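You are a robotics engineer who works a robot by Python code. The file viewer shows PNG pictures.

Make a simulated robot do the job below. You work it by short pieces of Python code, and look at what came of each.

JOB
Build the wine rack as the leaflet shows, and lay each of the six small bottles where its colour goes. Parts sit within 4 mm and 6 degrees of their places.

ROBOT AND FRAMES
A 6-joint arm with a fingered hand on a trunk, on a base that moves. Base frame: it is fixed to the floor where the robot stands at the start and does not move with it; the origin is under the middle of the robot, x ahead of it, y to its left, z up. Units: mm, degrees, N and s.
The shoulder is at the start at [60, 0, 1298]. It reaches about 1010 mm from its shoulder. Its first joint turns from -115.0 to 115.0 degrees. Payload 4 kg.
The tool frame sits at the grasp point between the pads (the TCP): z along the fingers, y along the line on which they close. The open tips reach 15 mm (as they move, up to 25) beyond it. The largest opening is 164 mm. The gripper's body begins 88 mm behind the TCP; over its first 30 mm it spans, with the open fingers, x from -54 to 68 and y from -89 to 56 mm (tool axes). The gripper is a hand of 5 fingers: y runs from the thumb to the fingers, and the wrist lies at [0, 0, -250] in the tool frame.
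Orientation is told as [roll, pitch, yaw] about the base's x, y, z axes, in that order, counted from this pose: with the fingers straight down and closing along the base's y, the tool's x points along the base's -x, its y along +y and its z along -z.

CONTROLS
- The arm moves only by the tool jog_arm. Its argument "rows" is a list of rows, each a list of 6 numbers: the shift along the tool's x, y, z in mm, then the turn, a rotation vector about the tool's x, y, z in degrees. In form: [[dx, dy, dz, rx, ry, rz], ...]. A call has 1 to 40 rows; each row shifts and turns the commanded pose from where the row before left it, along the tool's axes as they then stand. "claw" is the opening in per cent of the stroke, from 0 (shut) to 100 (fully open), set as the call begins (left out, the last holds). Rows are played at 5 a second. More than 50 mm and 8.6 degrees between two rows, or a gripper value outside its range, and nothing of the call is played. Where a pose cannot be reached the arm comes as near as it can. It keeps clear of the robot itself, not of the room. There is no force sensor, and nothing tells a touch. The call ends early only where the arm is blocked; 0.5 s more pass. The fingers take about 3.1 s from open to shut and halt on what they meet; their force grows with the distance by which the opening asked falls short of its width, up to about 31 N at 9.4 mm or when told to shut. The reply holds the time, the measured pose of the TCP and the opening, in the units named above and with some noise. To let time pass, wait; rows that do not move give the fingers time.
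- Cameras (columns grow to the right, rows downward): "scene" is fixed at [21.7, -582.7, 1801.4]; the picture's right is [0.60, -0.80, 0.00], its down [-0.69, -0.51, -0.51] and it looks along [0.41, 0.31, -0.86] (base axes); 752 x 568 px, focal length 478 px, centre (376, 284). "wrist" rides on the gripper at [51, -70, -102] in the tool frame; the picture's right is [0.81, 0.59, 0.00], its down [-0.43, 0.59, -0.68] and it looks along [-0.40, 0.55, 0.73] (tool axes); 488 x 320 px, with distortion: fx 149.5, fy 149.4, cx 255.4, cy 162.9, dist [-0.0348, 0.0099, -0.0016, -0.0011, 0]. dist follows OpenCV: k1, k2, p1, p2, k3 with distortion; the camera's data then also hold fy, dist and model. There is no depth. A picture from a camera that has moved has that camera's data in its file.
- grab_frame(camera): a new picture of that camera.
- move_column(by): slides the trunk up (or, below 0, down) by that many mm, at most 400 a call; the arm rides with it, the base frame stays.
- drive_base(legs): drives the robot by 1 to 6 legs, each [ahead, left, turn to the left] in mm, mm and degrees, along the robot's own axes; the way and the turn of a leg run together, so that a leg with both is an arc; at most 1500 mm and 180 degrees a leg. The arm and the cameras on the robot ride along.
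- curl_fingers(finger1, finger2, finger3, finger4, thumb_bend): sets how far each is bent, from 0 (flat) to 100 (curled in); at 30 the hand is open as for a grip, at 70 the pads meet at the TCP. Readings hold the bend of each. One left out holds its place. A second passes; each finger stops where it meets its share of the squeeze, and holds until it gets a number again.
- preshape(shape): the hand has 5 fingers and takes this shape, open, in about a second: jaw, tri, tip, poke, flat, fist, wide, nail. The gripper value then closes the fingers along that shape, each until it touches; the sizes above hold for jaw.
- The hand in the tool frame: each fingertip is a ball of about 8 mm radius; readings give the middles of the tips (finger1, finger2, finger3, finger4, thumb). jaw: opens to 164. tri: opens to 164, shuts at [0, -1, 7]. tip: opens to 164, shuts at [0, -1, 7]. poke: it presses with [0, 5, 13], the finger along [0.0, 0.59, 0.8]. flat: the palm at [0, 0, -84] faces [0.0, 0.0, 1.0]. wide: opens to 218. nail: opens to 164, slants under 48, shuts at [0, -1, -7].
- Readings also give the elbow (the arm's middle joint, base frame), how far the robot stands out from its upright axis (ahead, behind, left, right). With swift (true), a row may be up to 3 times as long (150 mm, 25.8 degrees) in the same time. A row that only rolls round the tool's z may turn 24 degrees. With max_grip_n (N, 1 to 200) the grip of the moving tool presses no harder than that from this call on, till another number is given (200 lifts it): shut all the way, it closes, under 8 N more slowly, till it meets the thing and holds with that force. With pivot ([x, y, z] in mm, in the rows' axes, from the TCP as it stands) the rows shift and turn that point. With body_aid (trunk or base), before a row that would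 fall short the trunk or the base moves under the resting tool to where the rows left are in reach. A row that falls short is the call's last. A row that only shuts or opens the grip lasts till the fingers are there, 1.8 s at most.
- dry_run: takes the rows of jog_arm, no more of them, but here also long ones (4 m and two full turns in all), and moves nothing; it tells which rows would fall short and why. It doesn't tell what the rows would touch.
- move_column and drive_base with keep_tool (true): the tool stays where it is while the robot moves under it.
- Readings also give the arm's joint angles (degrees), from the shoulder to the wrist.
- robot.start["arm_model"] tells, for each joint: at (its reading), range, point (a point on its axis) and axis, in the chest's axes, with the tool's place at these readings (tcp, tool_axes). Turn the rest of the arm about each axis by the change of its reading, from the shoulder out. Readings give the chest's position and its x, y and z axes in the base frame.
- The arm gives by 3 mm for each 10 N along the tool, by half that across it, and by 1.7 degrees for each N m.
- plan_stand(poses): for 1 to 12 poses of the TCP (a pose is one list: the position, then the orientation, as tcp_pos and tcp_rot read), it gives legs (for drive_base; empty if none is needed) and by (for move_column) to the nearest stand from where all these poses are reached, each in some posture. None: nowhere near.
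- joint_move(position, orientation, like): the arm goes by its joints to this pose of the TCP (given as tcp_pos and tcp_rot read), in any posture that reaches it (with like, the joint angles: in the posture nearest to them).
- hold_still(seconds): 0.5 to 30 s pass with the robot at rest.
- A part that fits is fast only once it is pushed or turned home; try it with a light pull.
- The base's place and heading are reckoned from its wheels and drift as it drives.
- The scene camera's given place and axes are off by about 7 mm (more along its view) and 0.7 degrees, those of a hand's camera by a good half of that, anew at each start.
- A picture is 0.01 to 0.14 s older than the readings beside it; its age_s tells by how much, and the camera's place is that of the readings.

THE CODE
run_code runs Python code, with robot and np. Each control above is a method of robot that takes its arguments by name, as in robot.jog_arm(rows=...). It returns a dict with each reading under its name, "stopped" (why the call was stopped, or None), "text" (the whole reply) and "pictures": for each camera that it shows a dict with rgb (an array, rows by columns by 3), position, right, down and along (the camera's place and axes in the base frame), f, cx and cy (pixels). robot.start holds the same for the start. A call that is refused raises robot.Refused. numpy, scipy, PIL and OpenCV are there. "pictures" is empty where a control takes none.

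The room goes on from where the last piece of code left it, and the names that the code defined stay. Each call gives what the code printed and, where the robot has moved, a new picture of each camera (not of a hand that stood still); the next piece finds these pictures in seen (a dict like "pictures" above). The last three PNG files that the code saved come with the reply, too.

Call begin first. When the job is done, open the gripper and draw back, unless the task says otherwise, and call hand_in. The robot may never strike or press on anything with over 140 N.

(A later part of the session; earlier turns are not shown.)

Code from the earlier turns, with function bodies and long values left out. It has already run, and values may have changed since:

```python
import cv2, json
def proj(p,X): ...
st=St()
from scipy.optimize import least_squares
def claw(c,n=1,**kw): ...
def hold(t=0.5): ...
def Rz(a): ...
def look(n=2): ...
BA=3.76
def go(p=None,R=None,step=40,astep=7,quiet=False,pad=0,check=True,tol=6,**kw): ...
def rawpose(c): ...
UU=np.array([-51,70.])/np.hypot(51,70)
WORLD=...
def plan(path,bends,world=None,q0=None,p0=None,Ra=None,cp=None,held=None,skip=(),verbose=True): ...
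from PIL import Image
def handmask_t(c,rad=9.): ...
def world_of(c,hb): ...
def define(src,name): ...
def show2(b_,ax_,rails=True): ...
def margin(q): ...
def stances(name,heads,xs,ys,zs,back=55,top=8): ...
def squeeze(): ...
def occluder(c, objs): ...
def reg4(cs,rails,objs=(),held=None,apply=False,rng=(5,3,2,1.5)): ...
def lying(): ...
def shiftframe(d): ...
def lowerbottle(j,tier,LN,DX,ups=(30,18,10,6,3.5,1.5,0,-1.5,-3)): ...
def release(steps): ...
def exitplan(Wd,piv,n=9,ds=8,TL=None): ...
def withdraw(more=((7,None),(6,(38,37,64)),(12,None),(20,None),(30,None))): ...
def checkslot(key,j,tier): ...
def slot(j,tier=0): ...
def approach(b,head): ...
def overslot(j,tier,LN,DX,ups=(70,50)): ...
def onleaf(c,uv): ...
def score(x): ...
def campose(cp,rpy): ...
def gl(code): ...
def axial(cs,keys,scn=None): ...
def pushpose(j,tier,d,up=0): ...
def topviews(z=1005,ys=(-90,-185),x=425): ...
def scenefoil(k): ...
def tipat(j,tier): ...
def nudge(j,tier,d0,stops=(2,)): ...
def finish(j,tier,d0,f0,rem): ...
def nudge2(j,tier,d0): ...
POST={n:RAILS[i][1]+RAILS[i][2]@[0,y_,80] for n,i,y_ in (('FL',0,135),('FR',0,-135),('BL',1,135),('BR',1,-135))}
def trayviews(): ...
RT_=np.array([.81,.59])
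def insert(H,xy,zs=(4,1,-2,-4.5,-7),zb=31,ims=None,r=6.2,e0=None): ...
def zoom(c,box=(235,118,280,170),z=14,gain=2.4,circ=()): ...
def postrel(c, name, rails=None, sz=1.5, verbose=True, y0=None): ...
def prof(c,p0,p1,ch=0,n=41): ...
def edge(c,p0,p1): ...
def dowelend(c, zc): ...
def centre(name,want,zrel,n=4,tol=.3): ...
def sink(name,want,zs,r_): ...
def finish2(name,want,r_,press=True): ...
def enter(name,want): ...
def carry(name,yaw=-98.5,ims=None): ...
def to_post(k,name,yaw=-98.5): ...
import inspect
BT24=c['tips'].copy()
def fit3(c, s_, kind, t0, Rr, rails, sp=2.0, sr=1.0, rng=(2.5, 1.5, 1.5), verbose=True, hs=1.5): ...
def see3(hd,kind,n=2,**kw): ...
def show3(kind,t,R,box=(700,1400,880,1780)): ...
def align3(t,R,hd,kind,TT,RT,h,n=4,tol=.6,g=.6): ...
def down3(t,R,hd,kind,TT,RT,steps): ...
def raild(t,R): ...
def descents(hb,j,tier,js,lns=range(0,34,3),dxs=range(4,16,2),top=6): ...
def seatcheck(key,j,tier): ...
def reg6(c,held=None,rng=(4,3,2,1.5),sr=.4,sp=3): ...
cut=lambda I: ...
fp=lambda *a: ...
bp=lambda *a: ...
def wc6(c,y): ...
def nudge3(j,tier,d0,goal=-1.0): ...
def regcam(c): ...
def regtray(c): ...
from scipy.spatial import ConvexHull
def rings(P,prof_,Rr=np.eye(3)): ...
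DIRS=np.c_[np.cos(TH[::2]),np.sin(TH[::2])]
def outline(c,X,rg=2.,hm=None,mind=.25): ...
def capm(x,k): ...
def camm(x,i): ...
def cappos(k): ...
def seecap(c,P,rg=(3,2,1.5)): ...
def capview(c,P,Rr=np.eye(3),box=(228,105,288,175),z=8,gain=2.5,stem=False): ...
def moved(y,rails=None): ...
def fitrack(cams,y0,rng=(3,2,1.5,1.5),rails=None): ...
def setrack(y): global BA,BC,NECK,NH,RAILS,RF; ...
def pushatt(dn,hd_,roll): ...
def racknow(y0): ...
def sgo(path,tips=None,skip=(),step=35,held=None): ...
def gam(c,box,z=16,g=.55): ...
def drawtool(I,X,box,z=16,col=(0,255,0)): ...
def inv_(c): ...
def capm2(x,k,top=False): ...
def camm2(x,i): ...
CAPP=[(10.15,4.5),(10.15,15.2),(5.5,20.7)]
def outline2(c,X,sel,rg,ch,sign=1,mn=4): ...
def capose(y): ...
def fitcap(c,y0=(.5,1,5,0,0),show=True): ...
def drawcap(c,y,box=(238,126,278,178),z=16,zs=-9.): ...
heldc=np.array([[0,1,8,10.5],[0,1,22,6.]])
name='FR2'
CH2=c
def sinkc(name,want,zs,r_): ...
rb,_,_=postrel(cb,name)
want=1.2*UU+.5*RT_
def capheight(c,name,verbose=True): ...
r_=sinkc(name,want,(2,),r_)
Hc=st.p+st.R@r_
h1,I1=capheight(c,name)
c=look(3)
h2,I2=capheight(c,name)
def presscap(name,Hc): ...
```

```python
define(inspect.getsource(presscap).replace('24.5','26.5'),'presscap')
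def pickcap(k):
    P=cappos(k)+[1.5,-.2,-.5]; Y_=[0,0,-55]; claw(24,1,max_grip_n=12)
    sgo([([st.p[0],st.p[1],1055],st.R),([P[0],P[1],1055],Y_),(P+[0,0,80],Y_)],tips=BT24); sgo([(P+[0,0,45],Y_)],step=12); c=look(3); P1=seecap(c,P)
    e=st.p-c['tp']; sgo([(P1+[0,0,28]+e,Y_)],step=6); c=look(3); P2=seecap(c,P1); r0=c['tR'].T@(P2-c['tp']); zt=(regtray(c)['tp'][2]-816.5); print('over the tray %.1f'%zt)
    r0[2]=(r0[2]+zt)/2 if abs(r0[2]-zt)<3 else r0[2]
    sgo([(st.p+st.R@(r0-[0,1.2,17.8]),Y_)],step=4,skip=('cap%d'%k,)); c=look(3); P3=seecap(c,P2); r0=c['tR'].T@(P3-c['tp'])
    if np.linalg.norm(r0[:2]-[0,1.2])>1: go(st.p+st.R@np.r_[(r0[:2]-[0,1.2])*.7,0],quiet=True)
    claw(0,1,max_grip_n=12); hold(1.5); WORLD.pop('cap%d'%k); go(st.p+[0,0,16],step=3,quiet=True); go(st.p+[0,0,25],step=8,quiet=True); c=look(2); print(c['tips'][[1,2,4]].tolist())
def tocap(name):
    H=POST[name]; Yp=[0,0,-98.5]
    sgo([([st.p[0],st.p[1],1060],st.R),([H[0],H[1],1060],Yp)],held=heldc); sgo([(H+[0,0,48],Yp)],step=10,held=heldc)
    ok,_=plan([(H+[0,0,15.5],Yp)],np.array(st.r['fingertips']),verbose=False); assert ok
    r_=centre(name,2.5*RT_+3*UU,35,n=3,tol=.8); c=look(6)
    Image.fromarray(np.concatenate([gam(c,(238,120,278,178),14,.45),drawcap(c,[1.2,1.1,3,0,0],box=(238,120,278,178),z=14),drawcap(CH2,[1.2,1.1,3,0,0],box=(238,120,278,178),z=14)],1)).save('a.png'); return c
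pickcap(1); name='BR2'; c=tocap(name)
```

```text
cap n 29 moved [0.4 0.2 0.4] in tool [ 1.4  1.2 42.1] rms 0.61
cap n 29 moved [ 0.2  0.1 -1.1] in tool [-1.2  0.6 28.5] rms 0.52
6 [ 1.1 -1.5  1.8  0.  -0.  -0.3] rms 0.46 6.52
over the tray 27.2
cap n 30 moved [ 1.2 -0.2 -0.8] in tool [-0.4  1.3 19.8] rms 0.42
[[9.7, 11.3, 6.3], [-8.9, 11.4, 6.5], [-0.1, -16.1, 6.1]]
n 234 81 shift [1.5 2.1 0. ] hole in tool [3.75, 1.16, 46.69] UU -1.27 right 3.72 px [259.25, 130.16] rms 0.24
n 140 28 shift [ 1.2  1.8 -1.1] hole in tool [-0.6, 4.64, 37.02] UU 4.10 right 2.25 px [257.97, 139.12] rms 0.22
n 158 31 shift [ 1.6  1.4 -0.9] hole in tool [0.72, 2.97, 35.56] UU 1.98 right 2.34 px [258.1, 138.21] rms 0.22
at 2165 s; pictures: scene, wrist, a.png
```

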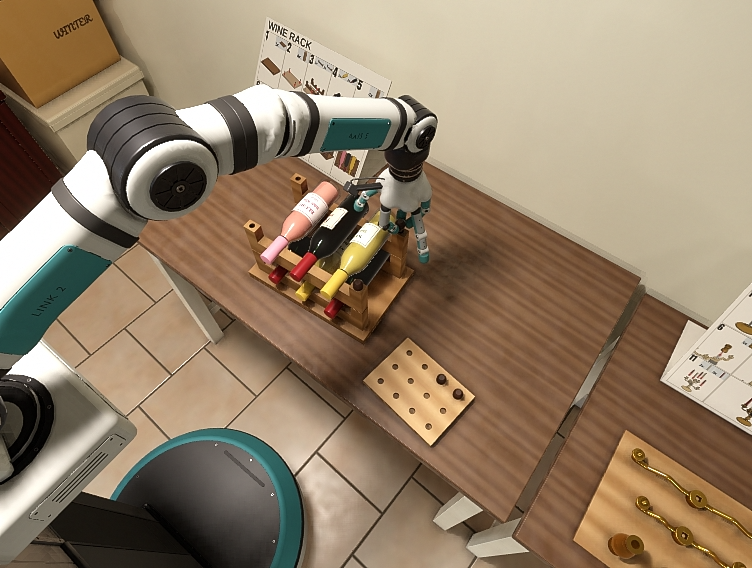

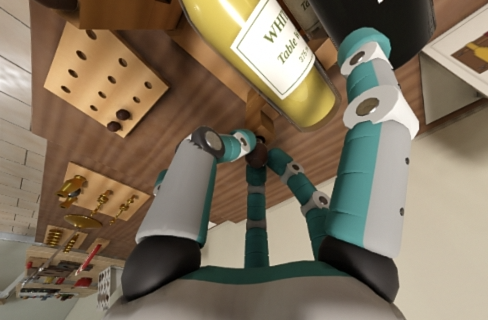

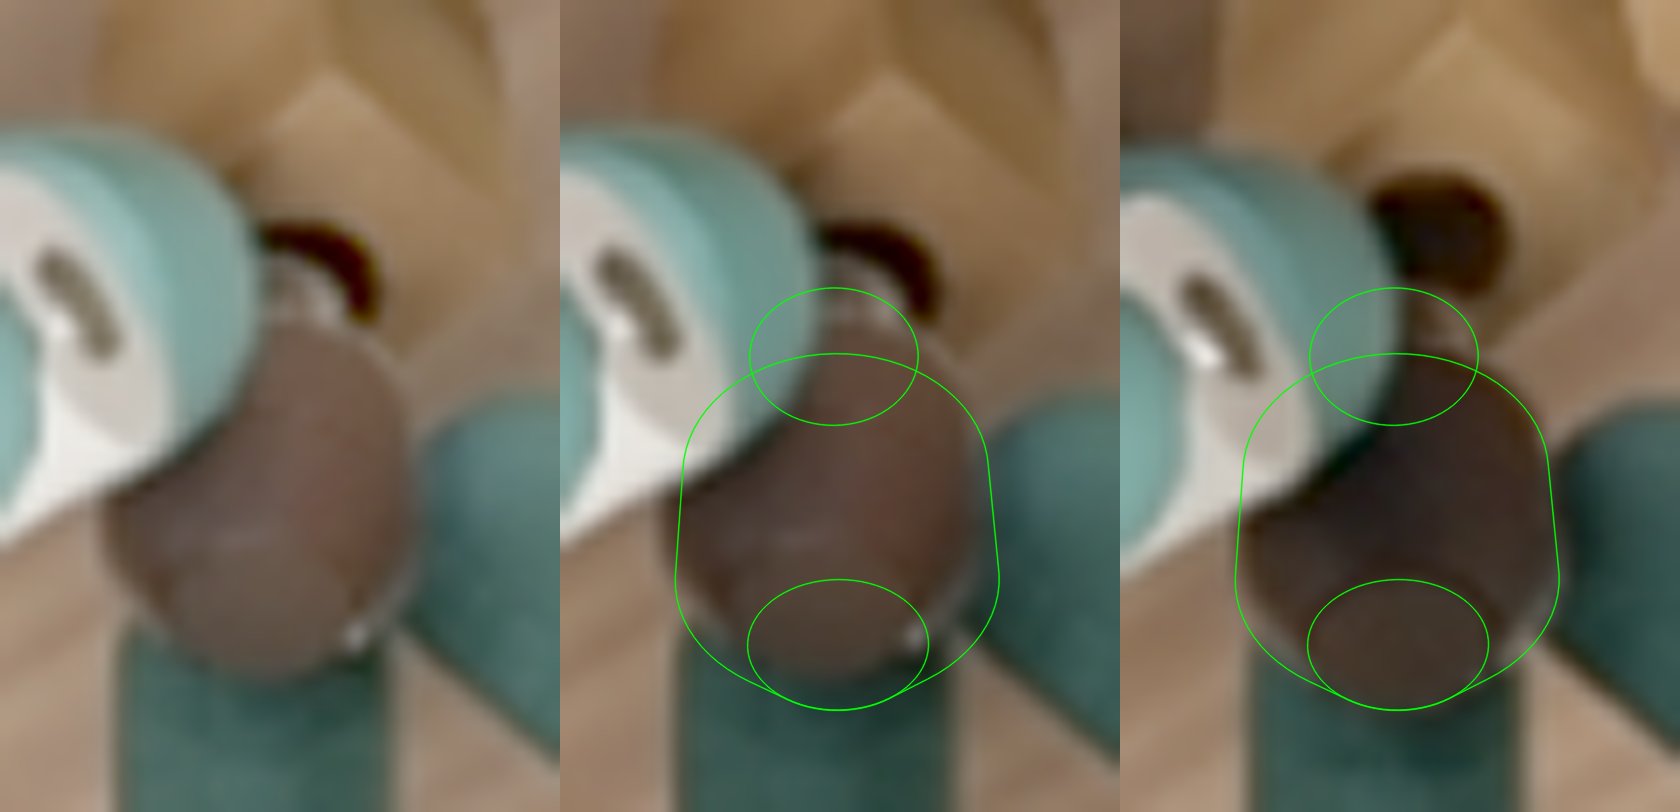

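```python
want=0.*UU+0.*RT_
centre(name,want,31,n=2,tol=.5); r_=centre(name,want,28,n=5,tol=.4); ca=look(5); st.lag=0; r_=sinkc(name,want,(1.5,),r_); cb=look(5)
bx=(244,126,274,174); Image.fromarray(np.concatenate([gam(c_,bx,18,.45) for c_ in (ca,cb)],1)).save('a.png')
```

```text
n 148 27 shift [ 2.1  2.3 -1.1] hole in tool [0.1, 5.07, 35.99] UU 4.04 right 3.08 px [258.75, 139.61] rms 0.21
n 152 30 shift [ 2.   2.2 -1.1] hole in tool [0.56, -0.3, 30.16] UU -0.58 right 0.28 px [256.22, 139.02] rms 0.30
n 154 30 shift [ 2.1  2.  -1.4] hole in tool [0.04, -0.04, 30.54] UU -0.06 right 0.01 px [255.95, 139.24] rms 0.25
n 166 31 shift [ 2.6  1.7 -1. ] hole in tool [-0.5, 0.53, 29.12] UU 0.72 right -0.09 px [255.85, 140.65] rms 0.28
n 167 32 shift [ 2.5  1.7 -0.9] hole in tool [-0.22, -0.04, 28.98] UU 0.10 right -0.21 px [255.75, 140.21] rms 0.28
n 167 31 shift [ 2.7  2.1 -1. ] hole in tool [0.06, -0.38, 28.2] UU -0.34 right -0.17 px [255.78, 140.29] rms 0.27
   lag 0.7
at 2173 s; pictures: scene, wrist, a.png
```

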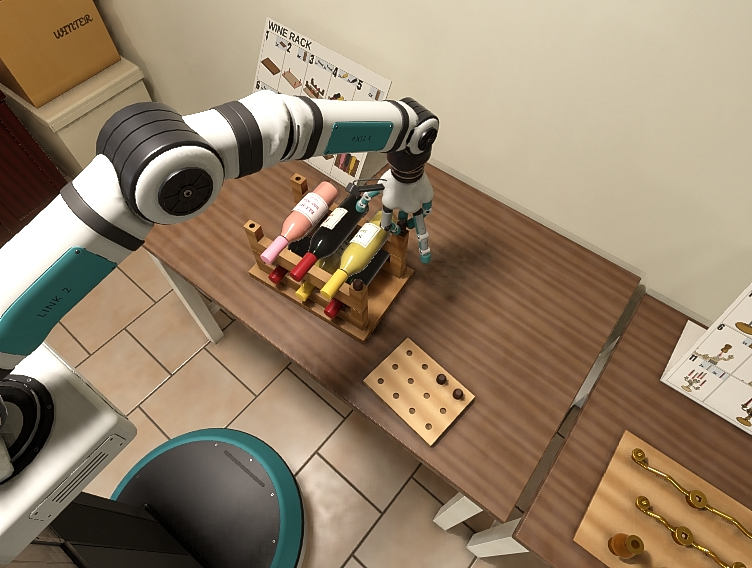

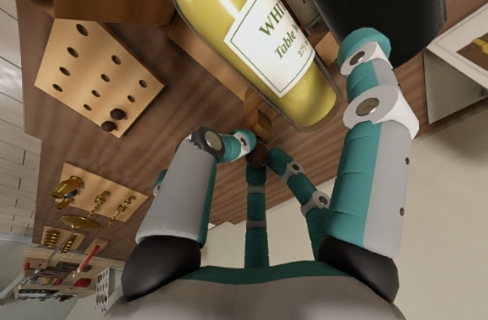

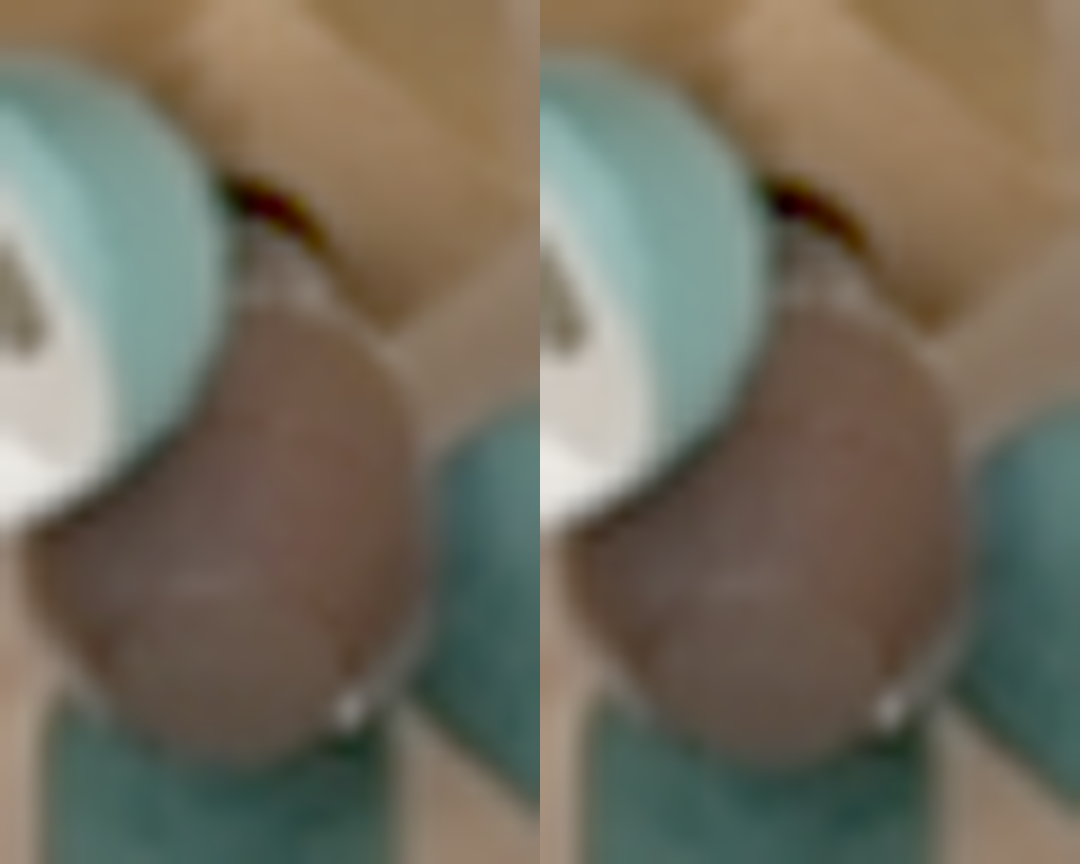

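```python
define(inspect.getsource(sinkc).replace('st.lag>2.0','st.lag>2.6'),'sinkc')
want=.2*UU+.1*RT_; st.lag=0; r_=sinkc(name,want,(2,2,2,2,2),r_)
```

```text
n 152 27 shift [ 1.6  1.5 -1.3] hole in tool [0.16, 0.06, 25.29] UU -0.05 right 0.16 px [256.12, 142.17] rms 0.28
   lag -0.9
n 166 23 shift [ 2.1  2.3 -1.7] hole in tool [-0.19, 0.15, 23.66] UU 0.23 right -0.06 px [255.9, 143.34] rms 0.33
   lag -0.5
n 153 17 shift [ 3.   1.3 -1.5] hole in tool [-0.29, 0.06, 21.08] UU 0.22 right -0.20 px [255.76, 144.84] rms 0.30
   lag -1.1
n 156 16 shift [ 3.2  2.  -1.4] hole in tool [-0.18, 0.2, 19.76] UU 0.27 right -0.03 px [255.94, 145.68] rms 0.30
   lag -0.4
n 165 13 shift [ 2.9  1.6 -1.9] hole in tool [-0.02, 0.31, 17.56] UU 0.26 right 0.16 px [256.15, 147.02] rms 0.27
   lag -0.6
at 2179 s; pictures: scene, wrist, a.png
```

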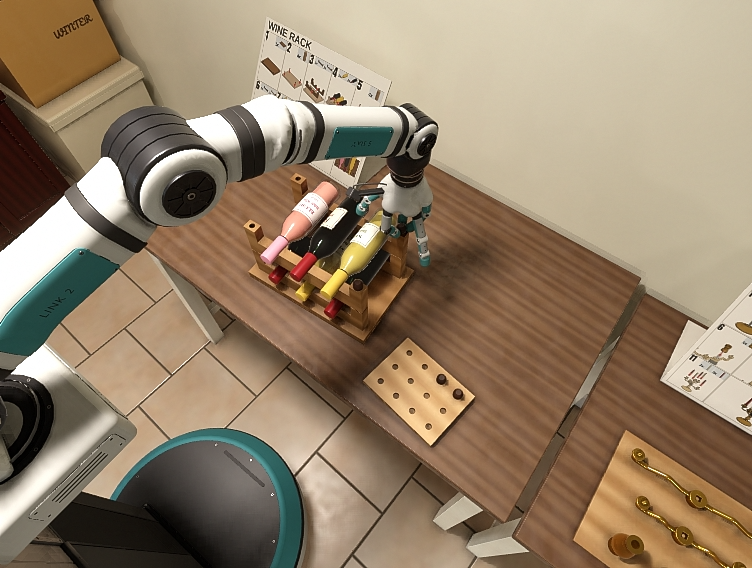

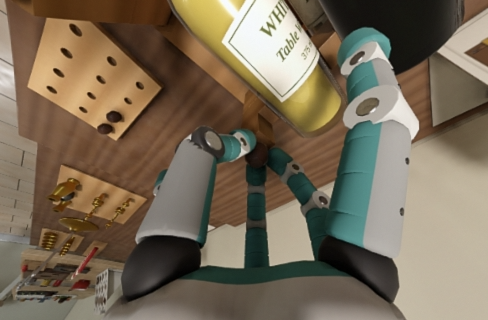

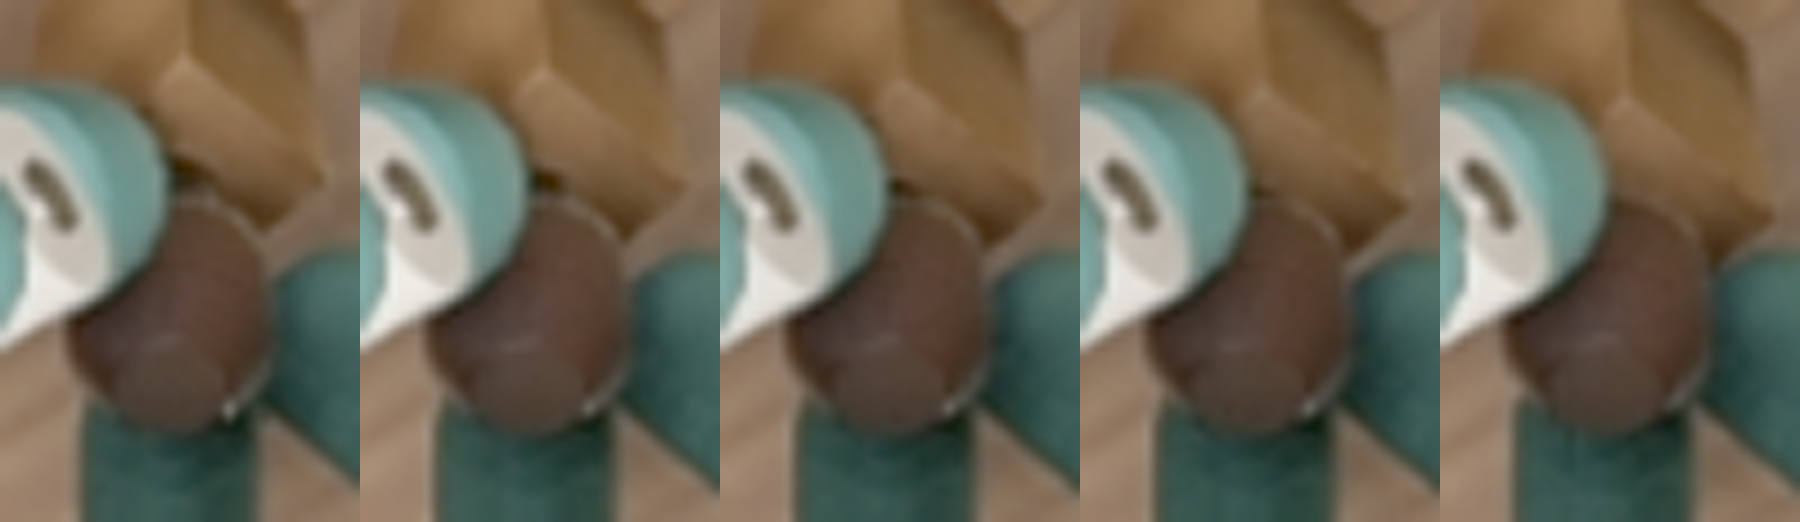

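```python
def finishcap(name,want,r_):
    r_=sinkc(name,want,(max(.5,r_[2]-15.8),),r_); Hc=st.p+st.R@r_
    claw(24,2,max_grip_n=31); hold(.8); go(st.p+[0,0,28],step=6,quiet=True); c=look(3); h1,I1=capheight(c,name); Image.fromarray(I1).save('a.png'); assert h1<4
    return presscap(name,Hc)
finishcap(name,want,r_)
```

```text
n 149 11 shift [ 3.   1.4 -2.1] hole in tool [-0.19, 0.76, 17.41] UU 0.73 right 0.29 px [256.28, 147.49] rms 0.27
   lag 1.0
BR2 head over the post -0.2 xy [ 0.1 -0. ] n 30 rms 0.75
press: held up by 7.0; tcp over the post 33.5 [[6.0, 1.9, 9.5], [-7.8, 2.8, 10.6], [-0.1, -7.1, 8.1]]
BR2 head over the post -1.5 xy [ 0.  -0.3] n 30 rms 0.81
at 2197 s; pictures: scene, wrist, a.png, b.png
```

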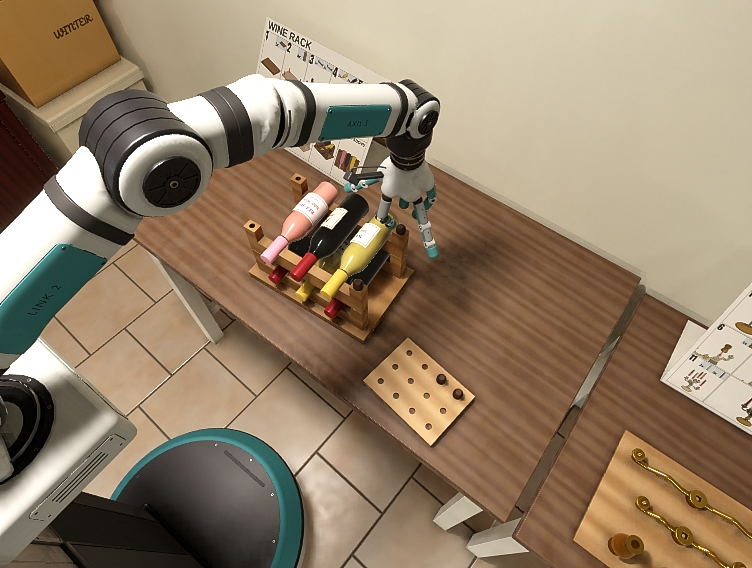

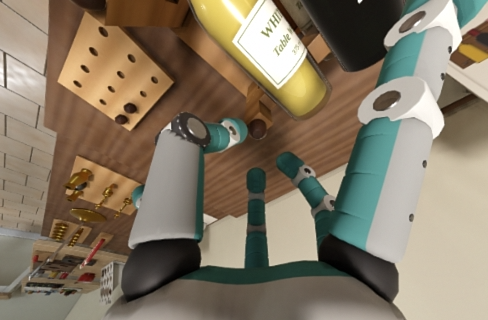

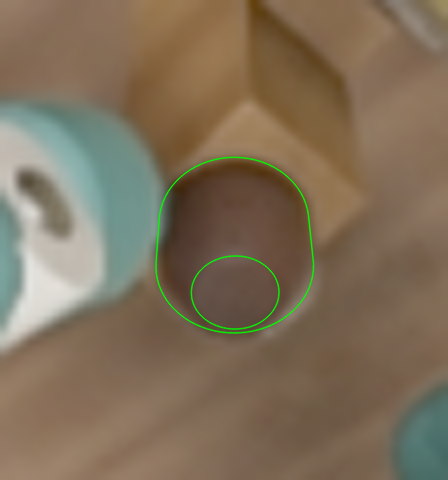

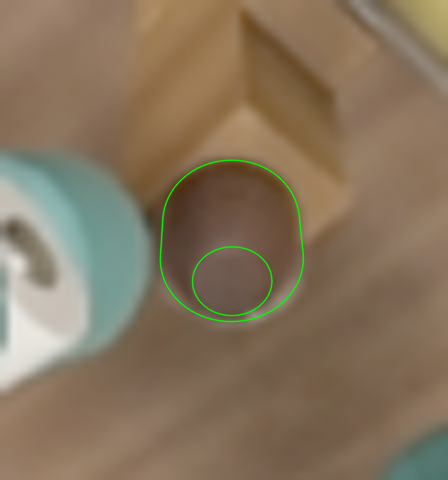

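```python
CH3=c
pickcap(2); name='BL2'; c=tocap(name)
```

```text
cap n 32 moved [ 0.9 -0.4  0.3] in tool [ 1.1  0.2 42.5] rms 0.78
cap n 27 moved [-0.3  0.8 -1. ] in tool [-0.1  0.4 28.7] rms 0.52
5 [ 1.  -1.6  1.9 -0.  -0.  -0.2] rms 0.43 6.51
over the tray 27.5
cap n 28 moved [ 0.7 -1.1 -0.3] in tool [ 0.7  1.6 17.7] rms 0.47
[[9.3, 13.0, 6.4], [-9.3, 11.4, 7.6], [0.3, -15.6, 5.7]]
n 348 81 shift [ 2.3  1.5 -1.3] hole in tool [3.71, 0.81, 46.55] UU -1.53 right 3.48 px [259.04, 130.02] rms 0.22
n 246 38 shift [ 2.   1.9 -1.4] hole in tool [-1.2, 3.54, 36.94] UU 3.57 right 1.11 px [256.93, 138.75] rms 0.26
n 227 34 shift [ 1.2  0.8 -1.5] hole in tool [-0.04, 3.9, 35.18] UU 3.17 right 2.26 px [258.02, 139.36] rms 0.24
at 2225 s; pictures: scene, wrist, a.png
```

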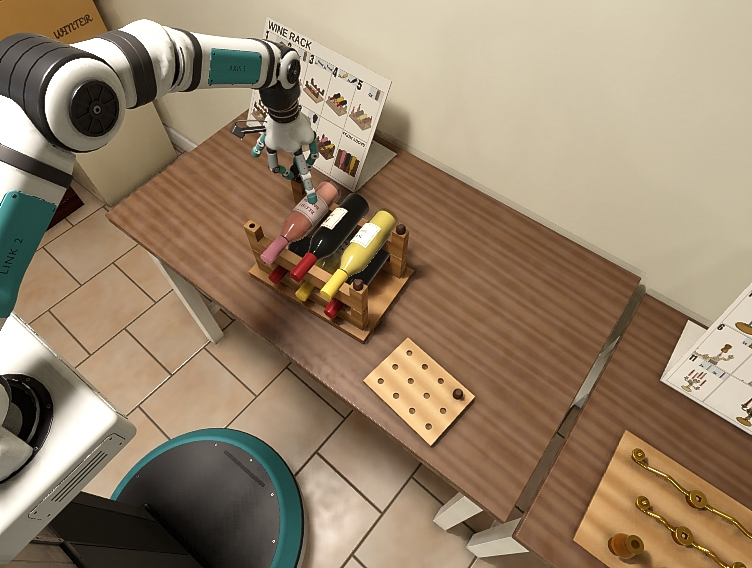

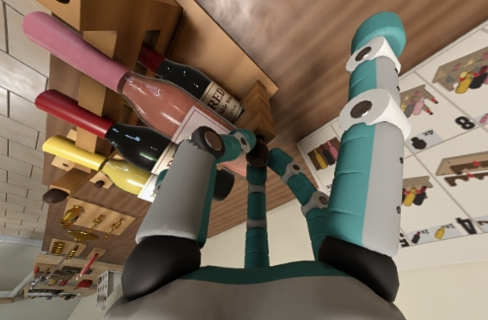

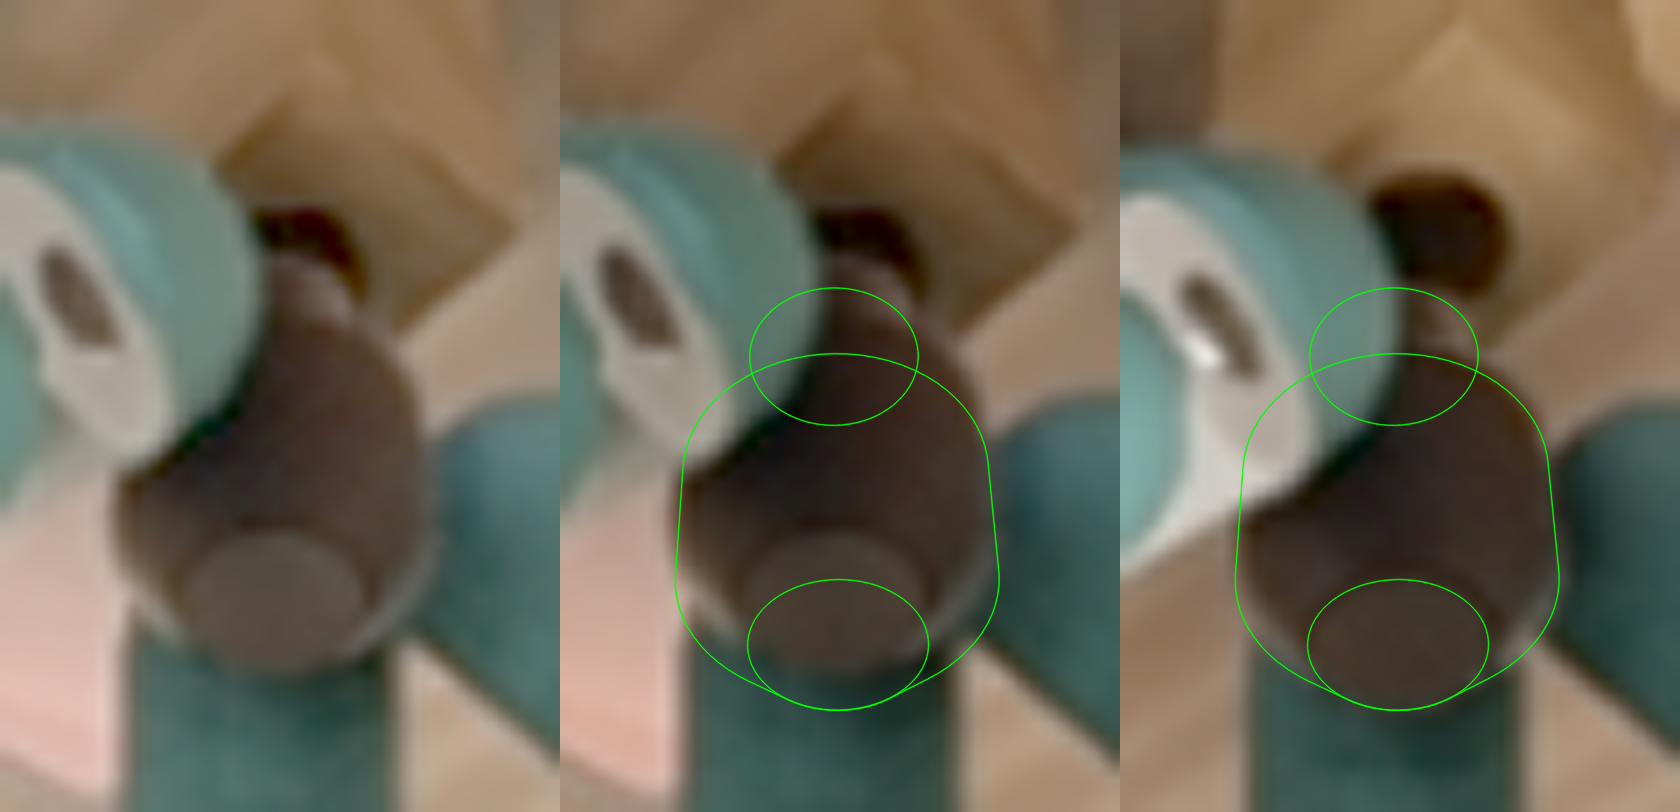

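```python
want=0.*UU+.6*RT_
centre(name,want,31,n=2,tol=.5); r_=centre(name,want,28,n=5,tol=.4); st.lag=0; r_=sinkc(name,want,(2,2,2,2,2),r_)
```

```text
n 248 34 shift [ 1.3  0.8 -1.5] hole in tool [-0.05, 3.89, 35.18] UU 3.18 right 2.25 px [258.01, 139.36] rms 0.23
n 279 35 shift [ 1.   1.3 -1. ] hole in tool [1.34, 0.57, 30.75] UU -0.33 right 1.42 px [257.31, 138.91] rms 0.29
n 273 33 shift [ 0.8  2.1 -1.5] hole in tool [0.41, -0.15, 31.41] UU -0.37 right 0.24 px [256.18, 138.52] rms 0.27
n 273 35 shift [ 1.   0.9 -1. ] hole in tool [0.87, 0.56, 28.47] UU -0.05 right 1.04 px [256.96, 140.38] rms 0.27
n 258 29 shift [ 1.5  1.2 -1.4] hole in tool [-0.4, 0.81, 28.2] UU 0.89 right 0.15 px [256.09, 141.29] rms 0.28
n 273 34 shift [ 1.3  1.9 -1.5] hole in tool [0.61, 0.59, 28.22] UU 0.12 right 0.84 px [256.76, 140.66] rms 0.26
n 269 33 shift [ 1.4  1.4 -1.6] hole in tool [1.25, 0.37, 26.66] UU -0.44 right 1.24 px [257.17, 141.08] rms 0.27
   lag 0.4
n 235 28 shift [ 1.   2.3 -0.7] hole in tool [1.38, 0.41, 24.33] UU -0.48 right 1.36 px [257.31, 142.37] rms 0.25
   lag 0.1
n 224 22 shift [0.9 1.6 0.2] hole in tool [0.74, -0.22, 21.47] UU -0.62 right 0.47 px [256.45, 143.92] rms 0.21
   lag -0.8
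n 233 15 shift [ 0.7  2.4 -0.1] hole in tool [0.67, 0.08, 18.99] UU -0.33 right 0.60 px [256.59, 145.65] rms 0.21
   lag -1.2
n 215 15 shift [ 0.6  1.5 -0.9] hole in tool [0.02, 0.04, 18.85] UU 0.02 right 0.04 px [256.02, 146.03] rms 0.27
   lag 0.6
at 2238 s; pictures: scene, wrist, a.png
```

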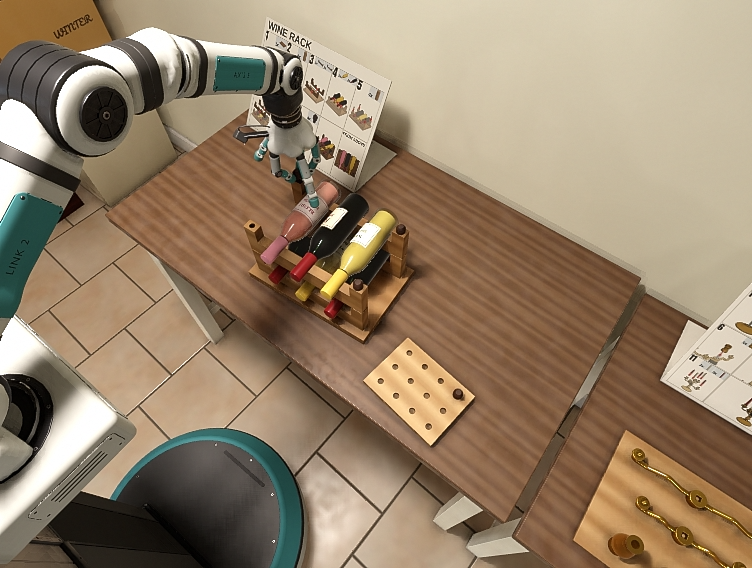

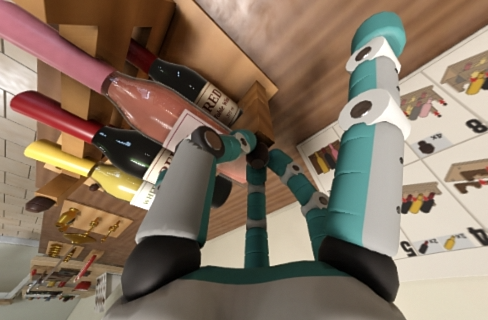

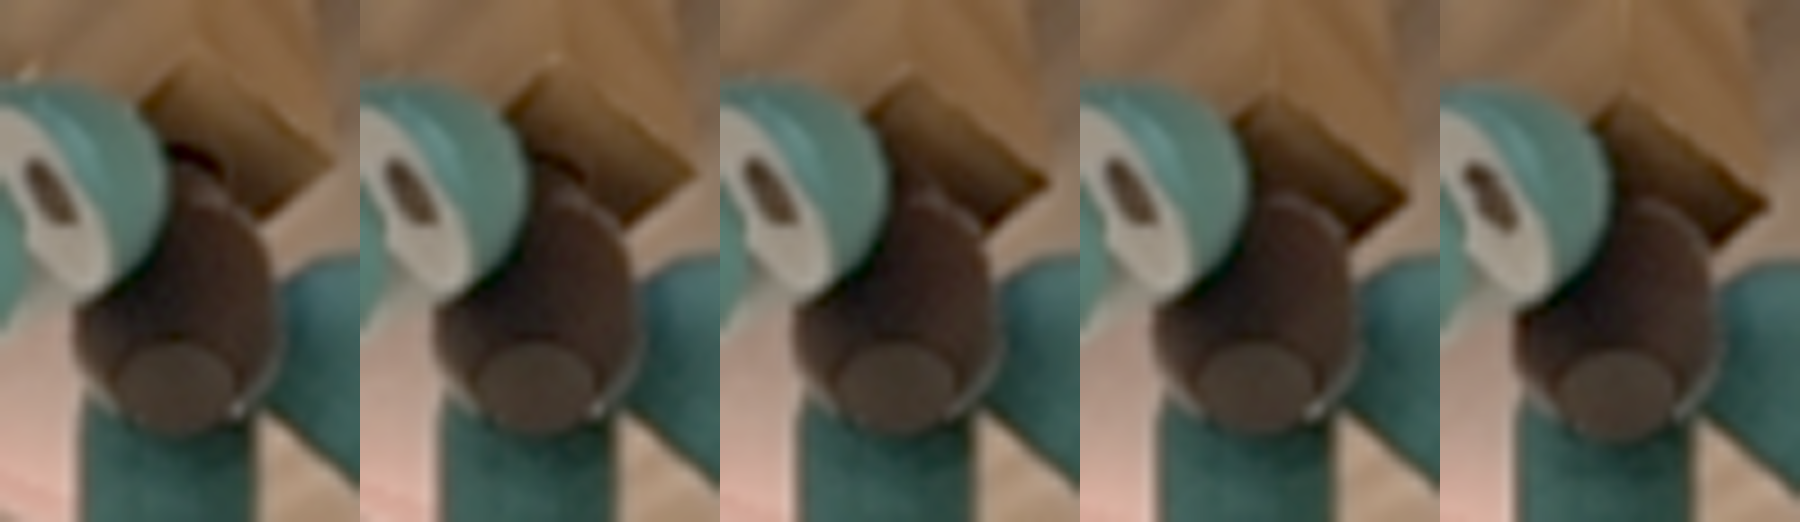

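```python
st.lag=0; want=-.3*UU+.5*RT_; r_=sinkc(name,want,(1.5,),r_); Hc=st.p+st.R@(r_-[0,0,max(st.lag,0)+1])
claw(24,2,max_grip_n=31); hold(.8); go(st.p+[0,0,28],step=6,quiet=True); c=look(3); h1,I1=capheight(c,name); Image.fromarray(I1).save('b.png')
```

```text
n 204 13 shift [ 1.8  1.2 -1.4] hole in tool [0.01, 0.34, 17.85] UU 0.27 right 0.21 px [256.2, 146.85] rms 0.27
   lag 0.5
BL2 head over the post -1.0 xy [-0.1 -0.1] n 27 rms 1.11
at 2243 s; pictures: scene, wrist, a.png, b.png
```

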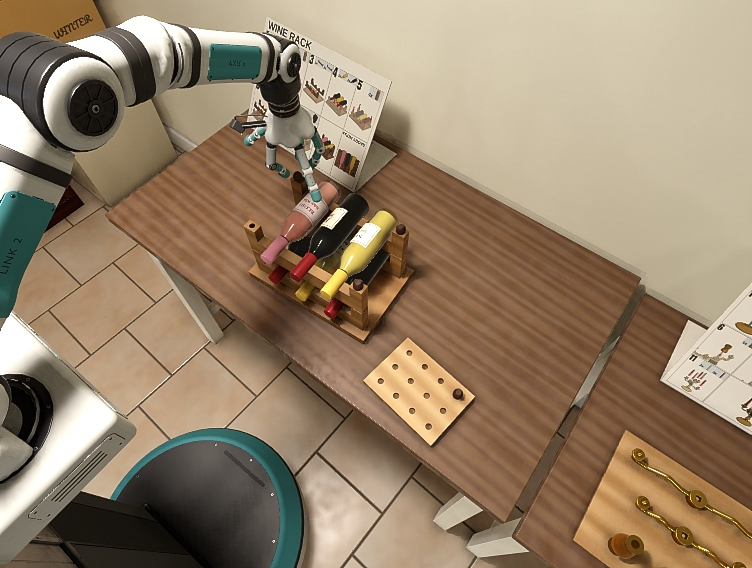

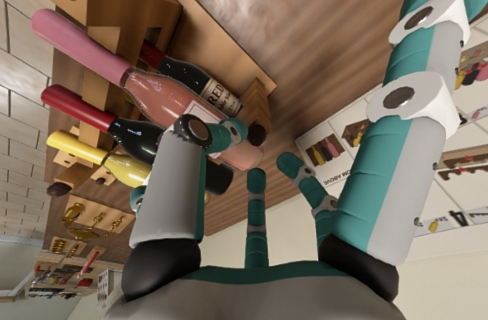

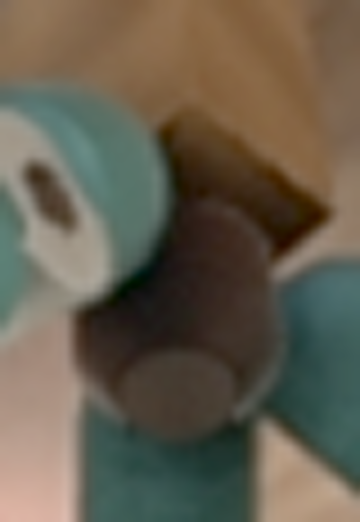

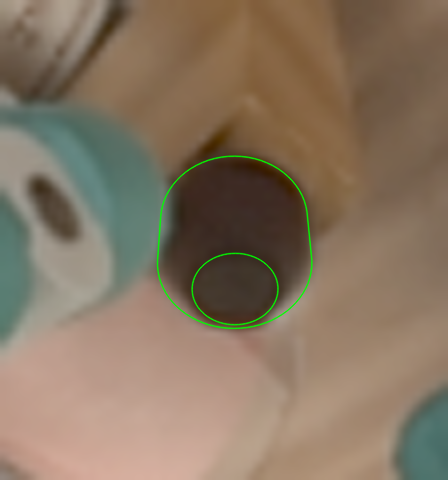

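```python
presscap(name,Hc)
pickcap(3); name='FL2'; c=tocap(name)
```

```text
press: held up by 6.3; tcp over the post 32.8 [[6.4, 6.8, 6.6], [-5.8, 4.7, 9.3], [-0.1, -1.5, 4.9]]
BL2 head over the post -1.1 xy [-0.1 -0.3] n 29 rms 0.94
cap n 29 moved [-0.8 -0.3  1.4] in tool [ 1.5 -1.2 40.3] rms 0.73
cap n 24 moved [ 1.  -0.  -0.2] in tool [-0.4  1.  29.2] rms 0.34
5 [ 0.4 -1.   1.6  0.  -0.  -0.2] rms 0.40 6.51
over the tray 29.4
cap n 27 moved [ 0.4  0.5 -0.7] in tool [-0.3  1.7 18.3] rms 0.57
[[9.9, 12.1, 6.5], [-8.9, 13.2, 5.6], [0.4, -14.8, 5.2]]
n 292 62 shift [0.3 0.1 0.1] hole in tool [0.19, 1.39, 44.93] UU 1.01 right 0.97 px [256.77, 132.78] rms 0.34
n 281 43 shift [1.9 0.  0.3] hole in tool [0.13, 2.89, 36.05] UU 2.26 right 1.81 px [257.6, 138.18] rms 0.30
n 283 42 shift [ 0.3 -1.5  0.9] hole in tool [1.19, 3.77, 35.6] UU 2.34 right 3.19 px [258.89, 138.49] rms 0.26
at 2285 s; pictures: scene, wrist, b.png, a.png
```

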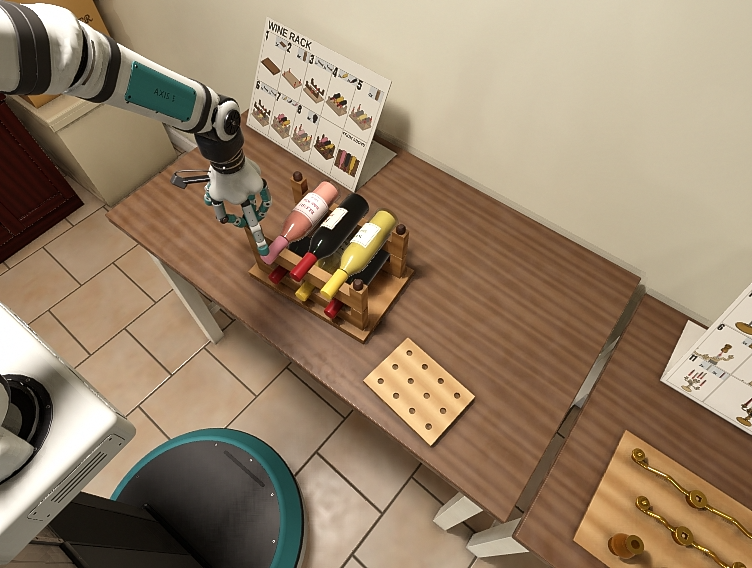

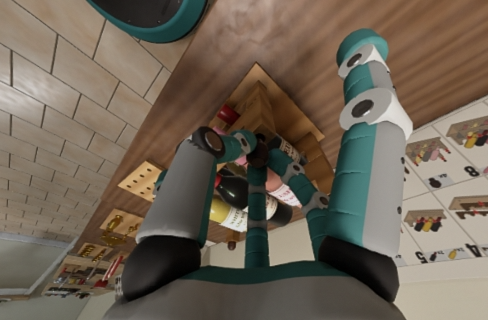

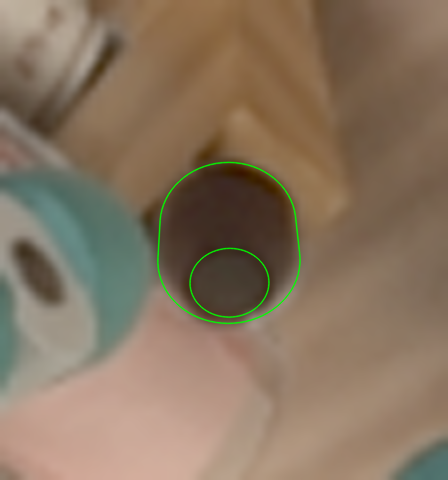

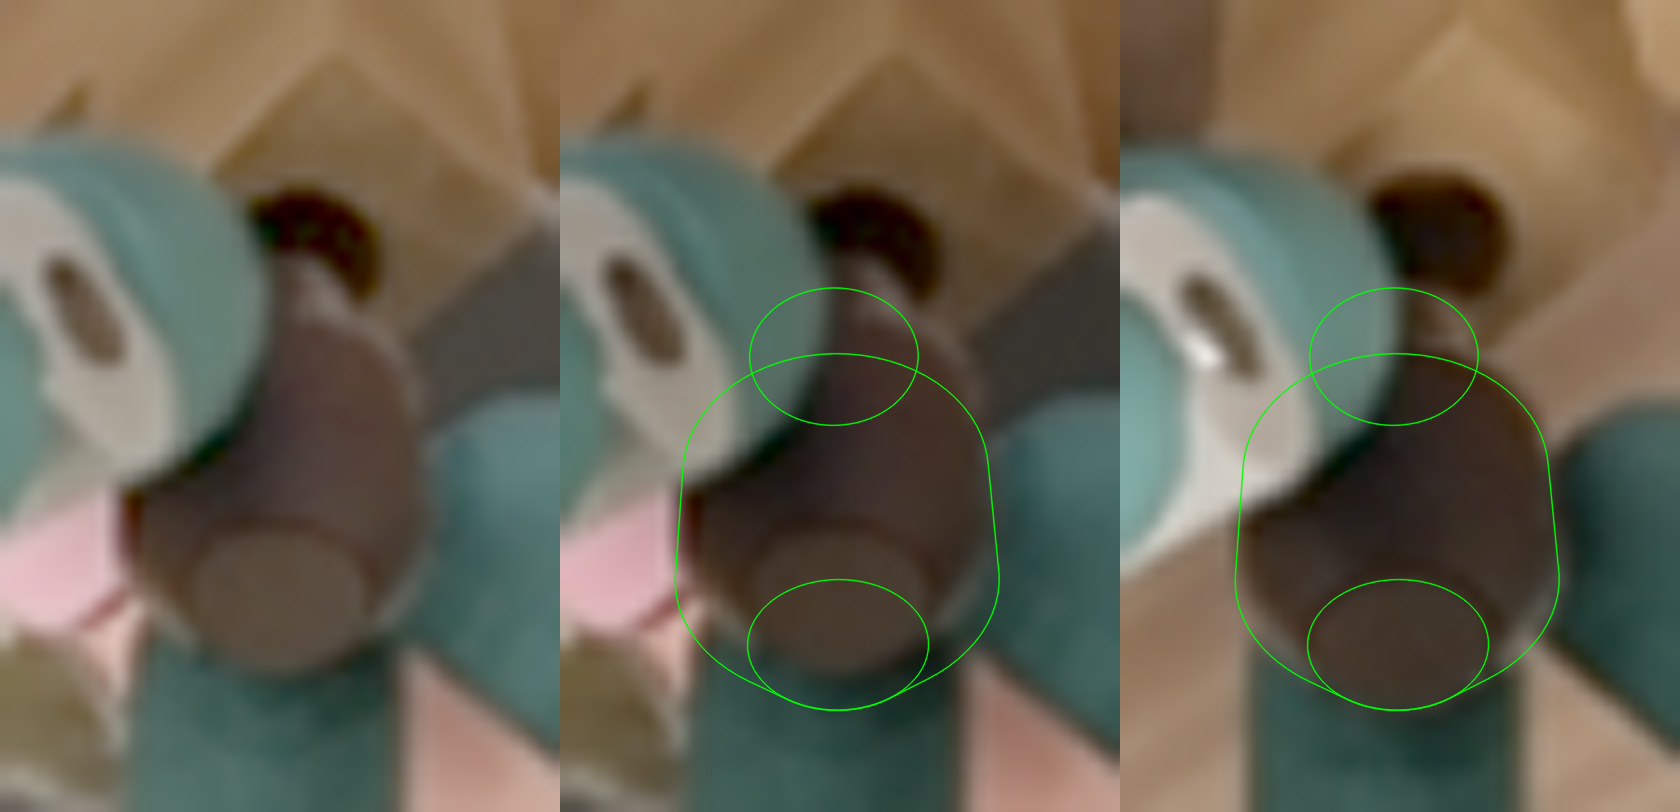

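```python
want=.3*UU+.55*RT_
centre(name,want,31.5,n=2,tol=.5); r_=centre(name,want,28.5,n=5,tol=.4); st.lag=0; r_=sinkc(name,want,(2,2,2,2,2),r_)
```

```text
n 280 43 shift [ 0.3 -1.5  1. ] hole in tool [1.17, 3.77, 35.57] UU 2.35 right 3.17 px [258.88, 138.51] rms 0.26
n 272 35 shift [ 1.2 -0.8  1.5] hole in tool [-0.94, 0.87, 31.74] UU 1.26 right -0.24 px [255.7, 139.65] rms 0.29
n 268 36 shift [ 0.1 -0.7  1.1] hole in tool [-0.61, -0.32, 31.51] UU 0.09 right -0.68 px [255.28, 138.84] rms 0.26
n 270 36 shift [ 0.5 -0.5  1.6] hole in tool [1.1, 1.08, 30.19] UU 0.22 right 1.53 px [257.42, 139.66] rms 0.27
n 265 31 shift [-0.1 -0.2  1.7] hole in tool [0.21, -0.6, 26.7] UU -0.61 right -0.18 px [255.78, 140.91] rms 0.27
n 267 30 shift [ 0.3 -0.7  1.8] hole in tool [-0.19, 1.12, 28.8] UU 1.02 right 0.51 px [256.43, 141.06] rms 0.25
n 252 32 shift [-0.6 -0.6  1.4] hole in tool [0.68, 1.09, 29.19] UU 0.48 right 1.19 px [257.1, 140.42] rms 0.27
n 252 27 shift [-0.1 -0.1  1.7] hole in tool [-0.5, 0.12, 26.6] UU 0.39 right -0.34 px [255.62, 141.78] rms 0.26
   lag -0.6
n 254 25 shift [0.5 0.1 2.3] hole in tool [0.16, -0.37, 24.44] UU -0.40 right -0.09 px [255.88, 142.37] rms 0.26
   lag -0.8
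n 239 25 shift [-0.2 -0.6  1.4] hole in tool [0.32, 0.45, 23.53] UU 0.17 right 0.52 px [256.49, 143.37] rms 0.26
   lag 0.3
n 236 22 shift [-0.4  0.3  1.4] hole in tool [0.28, 0.14, 21.29] UU -0.05 right 0.31 px [256.28, 144.5] rms 0.26
   lag 0.1
n 210 19 shift [ 0.6 -0.1  0.8] hole in tool [0.47, 0.57, 19.92] UU 0.18 right 0.72 px [256.71, 145.51] rms 0.27
   lag 0.7
at 2299 s; pictures: scene, wrist, a.png
```

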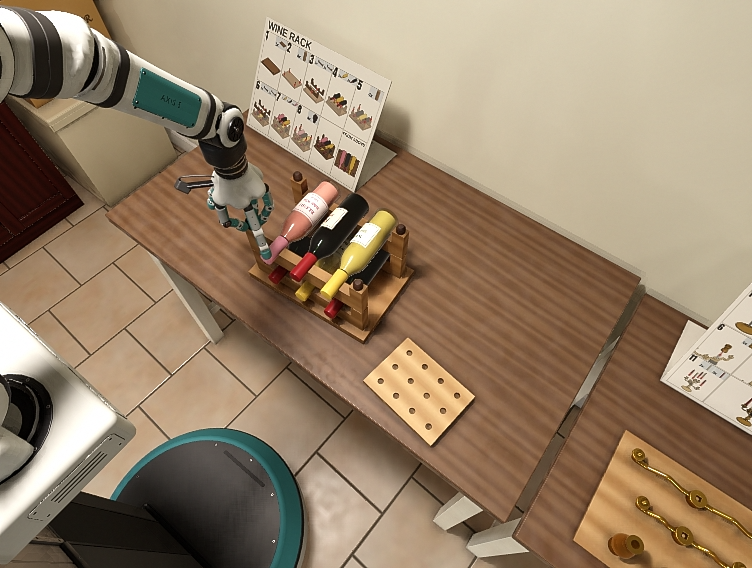

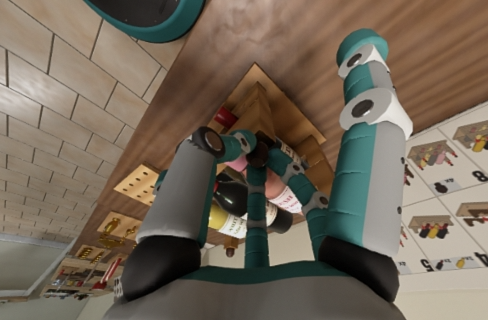

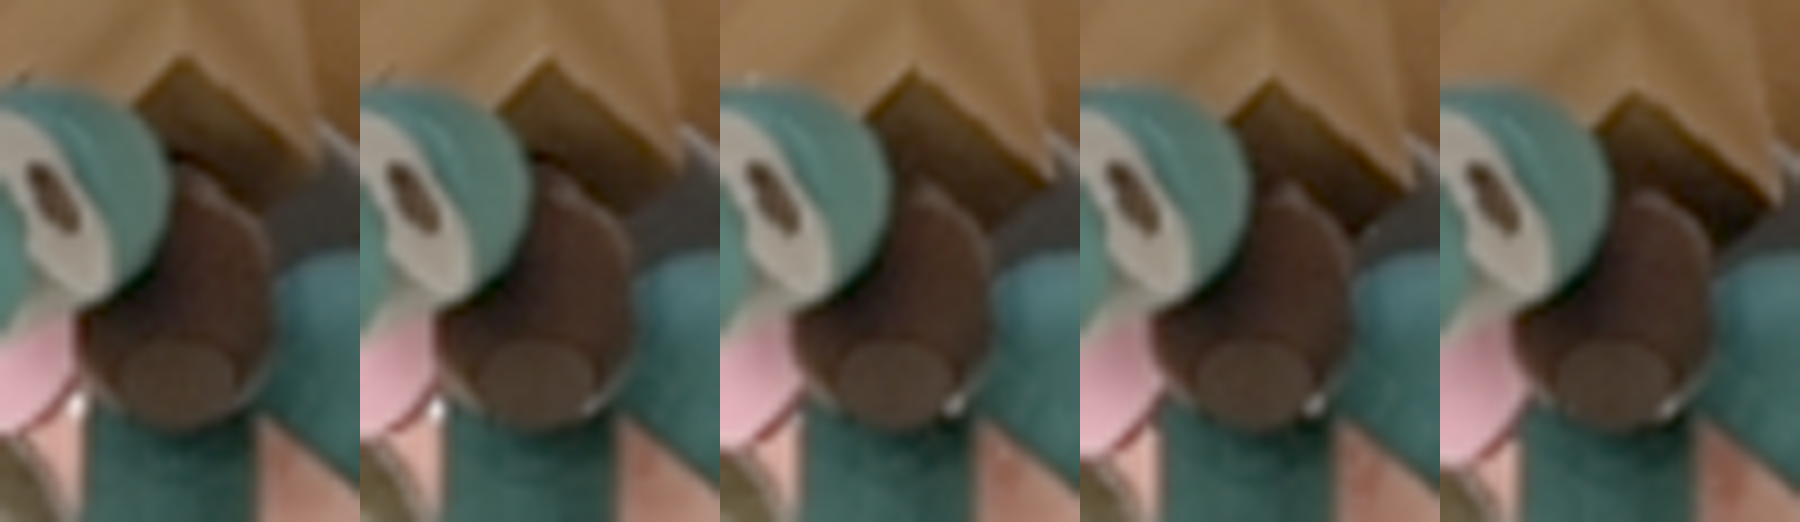

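```python
st.lag=0; h=finishcap(name,want,r_); print(h)
```

```text
n 207 5 shift [-1.  -0.5  1.3] hole in tool [0.22, 0.03, 14.33] UU -0.10 right 0.20 px [256.2, 148.74] rms 0.24
   lag -1.5
FL2 head over the post -3.1 xy [-0.1 -0.3] n 22 rms 0.73
press: held up by 5.7; tcp over the post 32.2 [[5.5, 2.2, 8.8], [-5.5, 2.0, 8.8], [-0.1, -4.6, 4.3]]
FL2 head over the post -2.7 xy [-0.1 -0.9] n 26 rms 0.95
-2.7004729275577013
at 2317 s; pictures: scene, wrist, a.png, b.png
```

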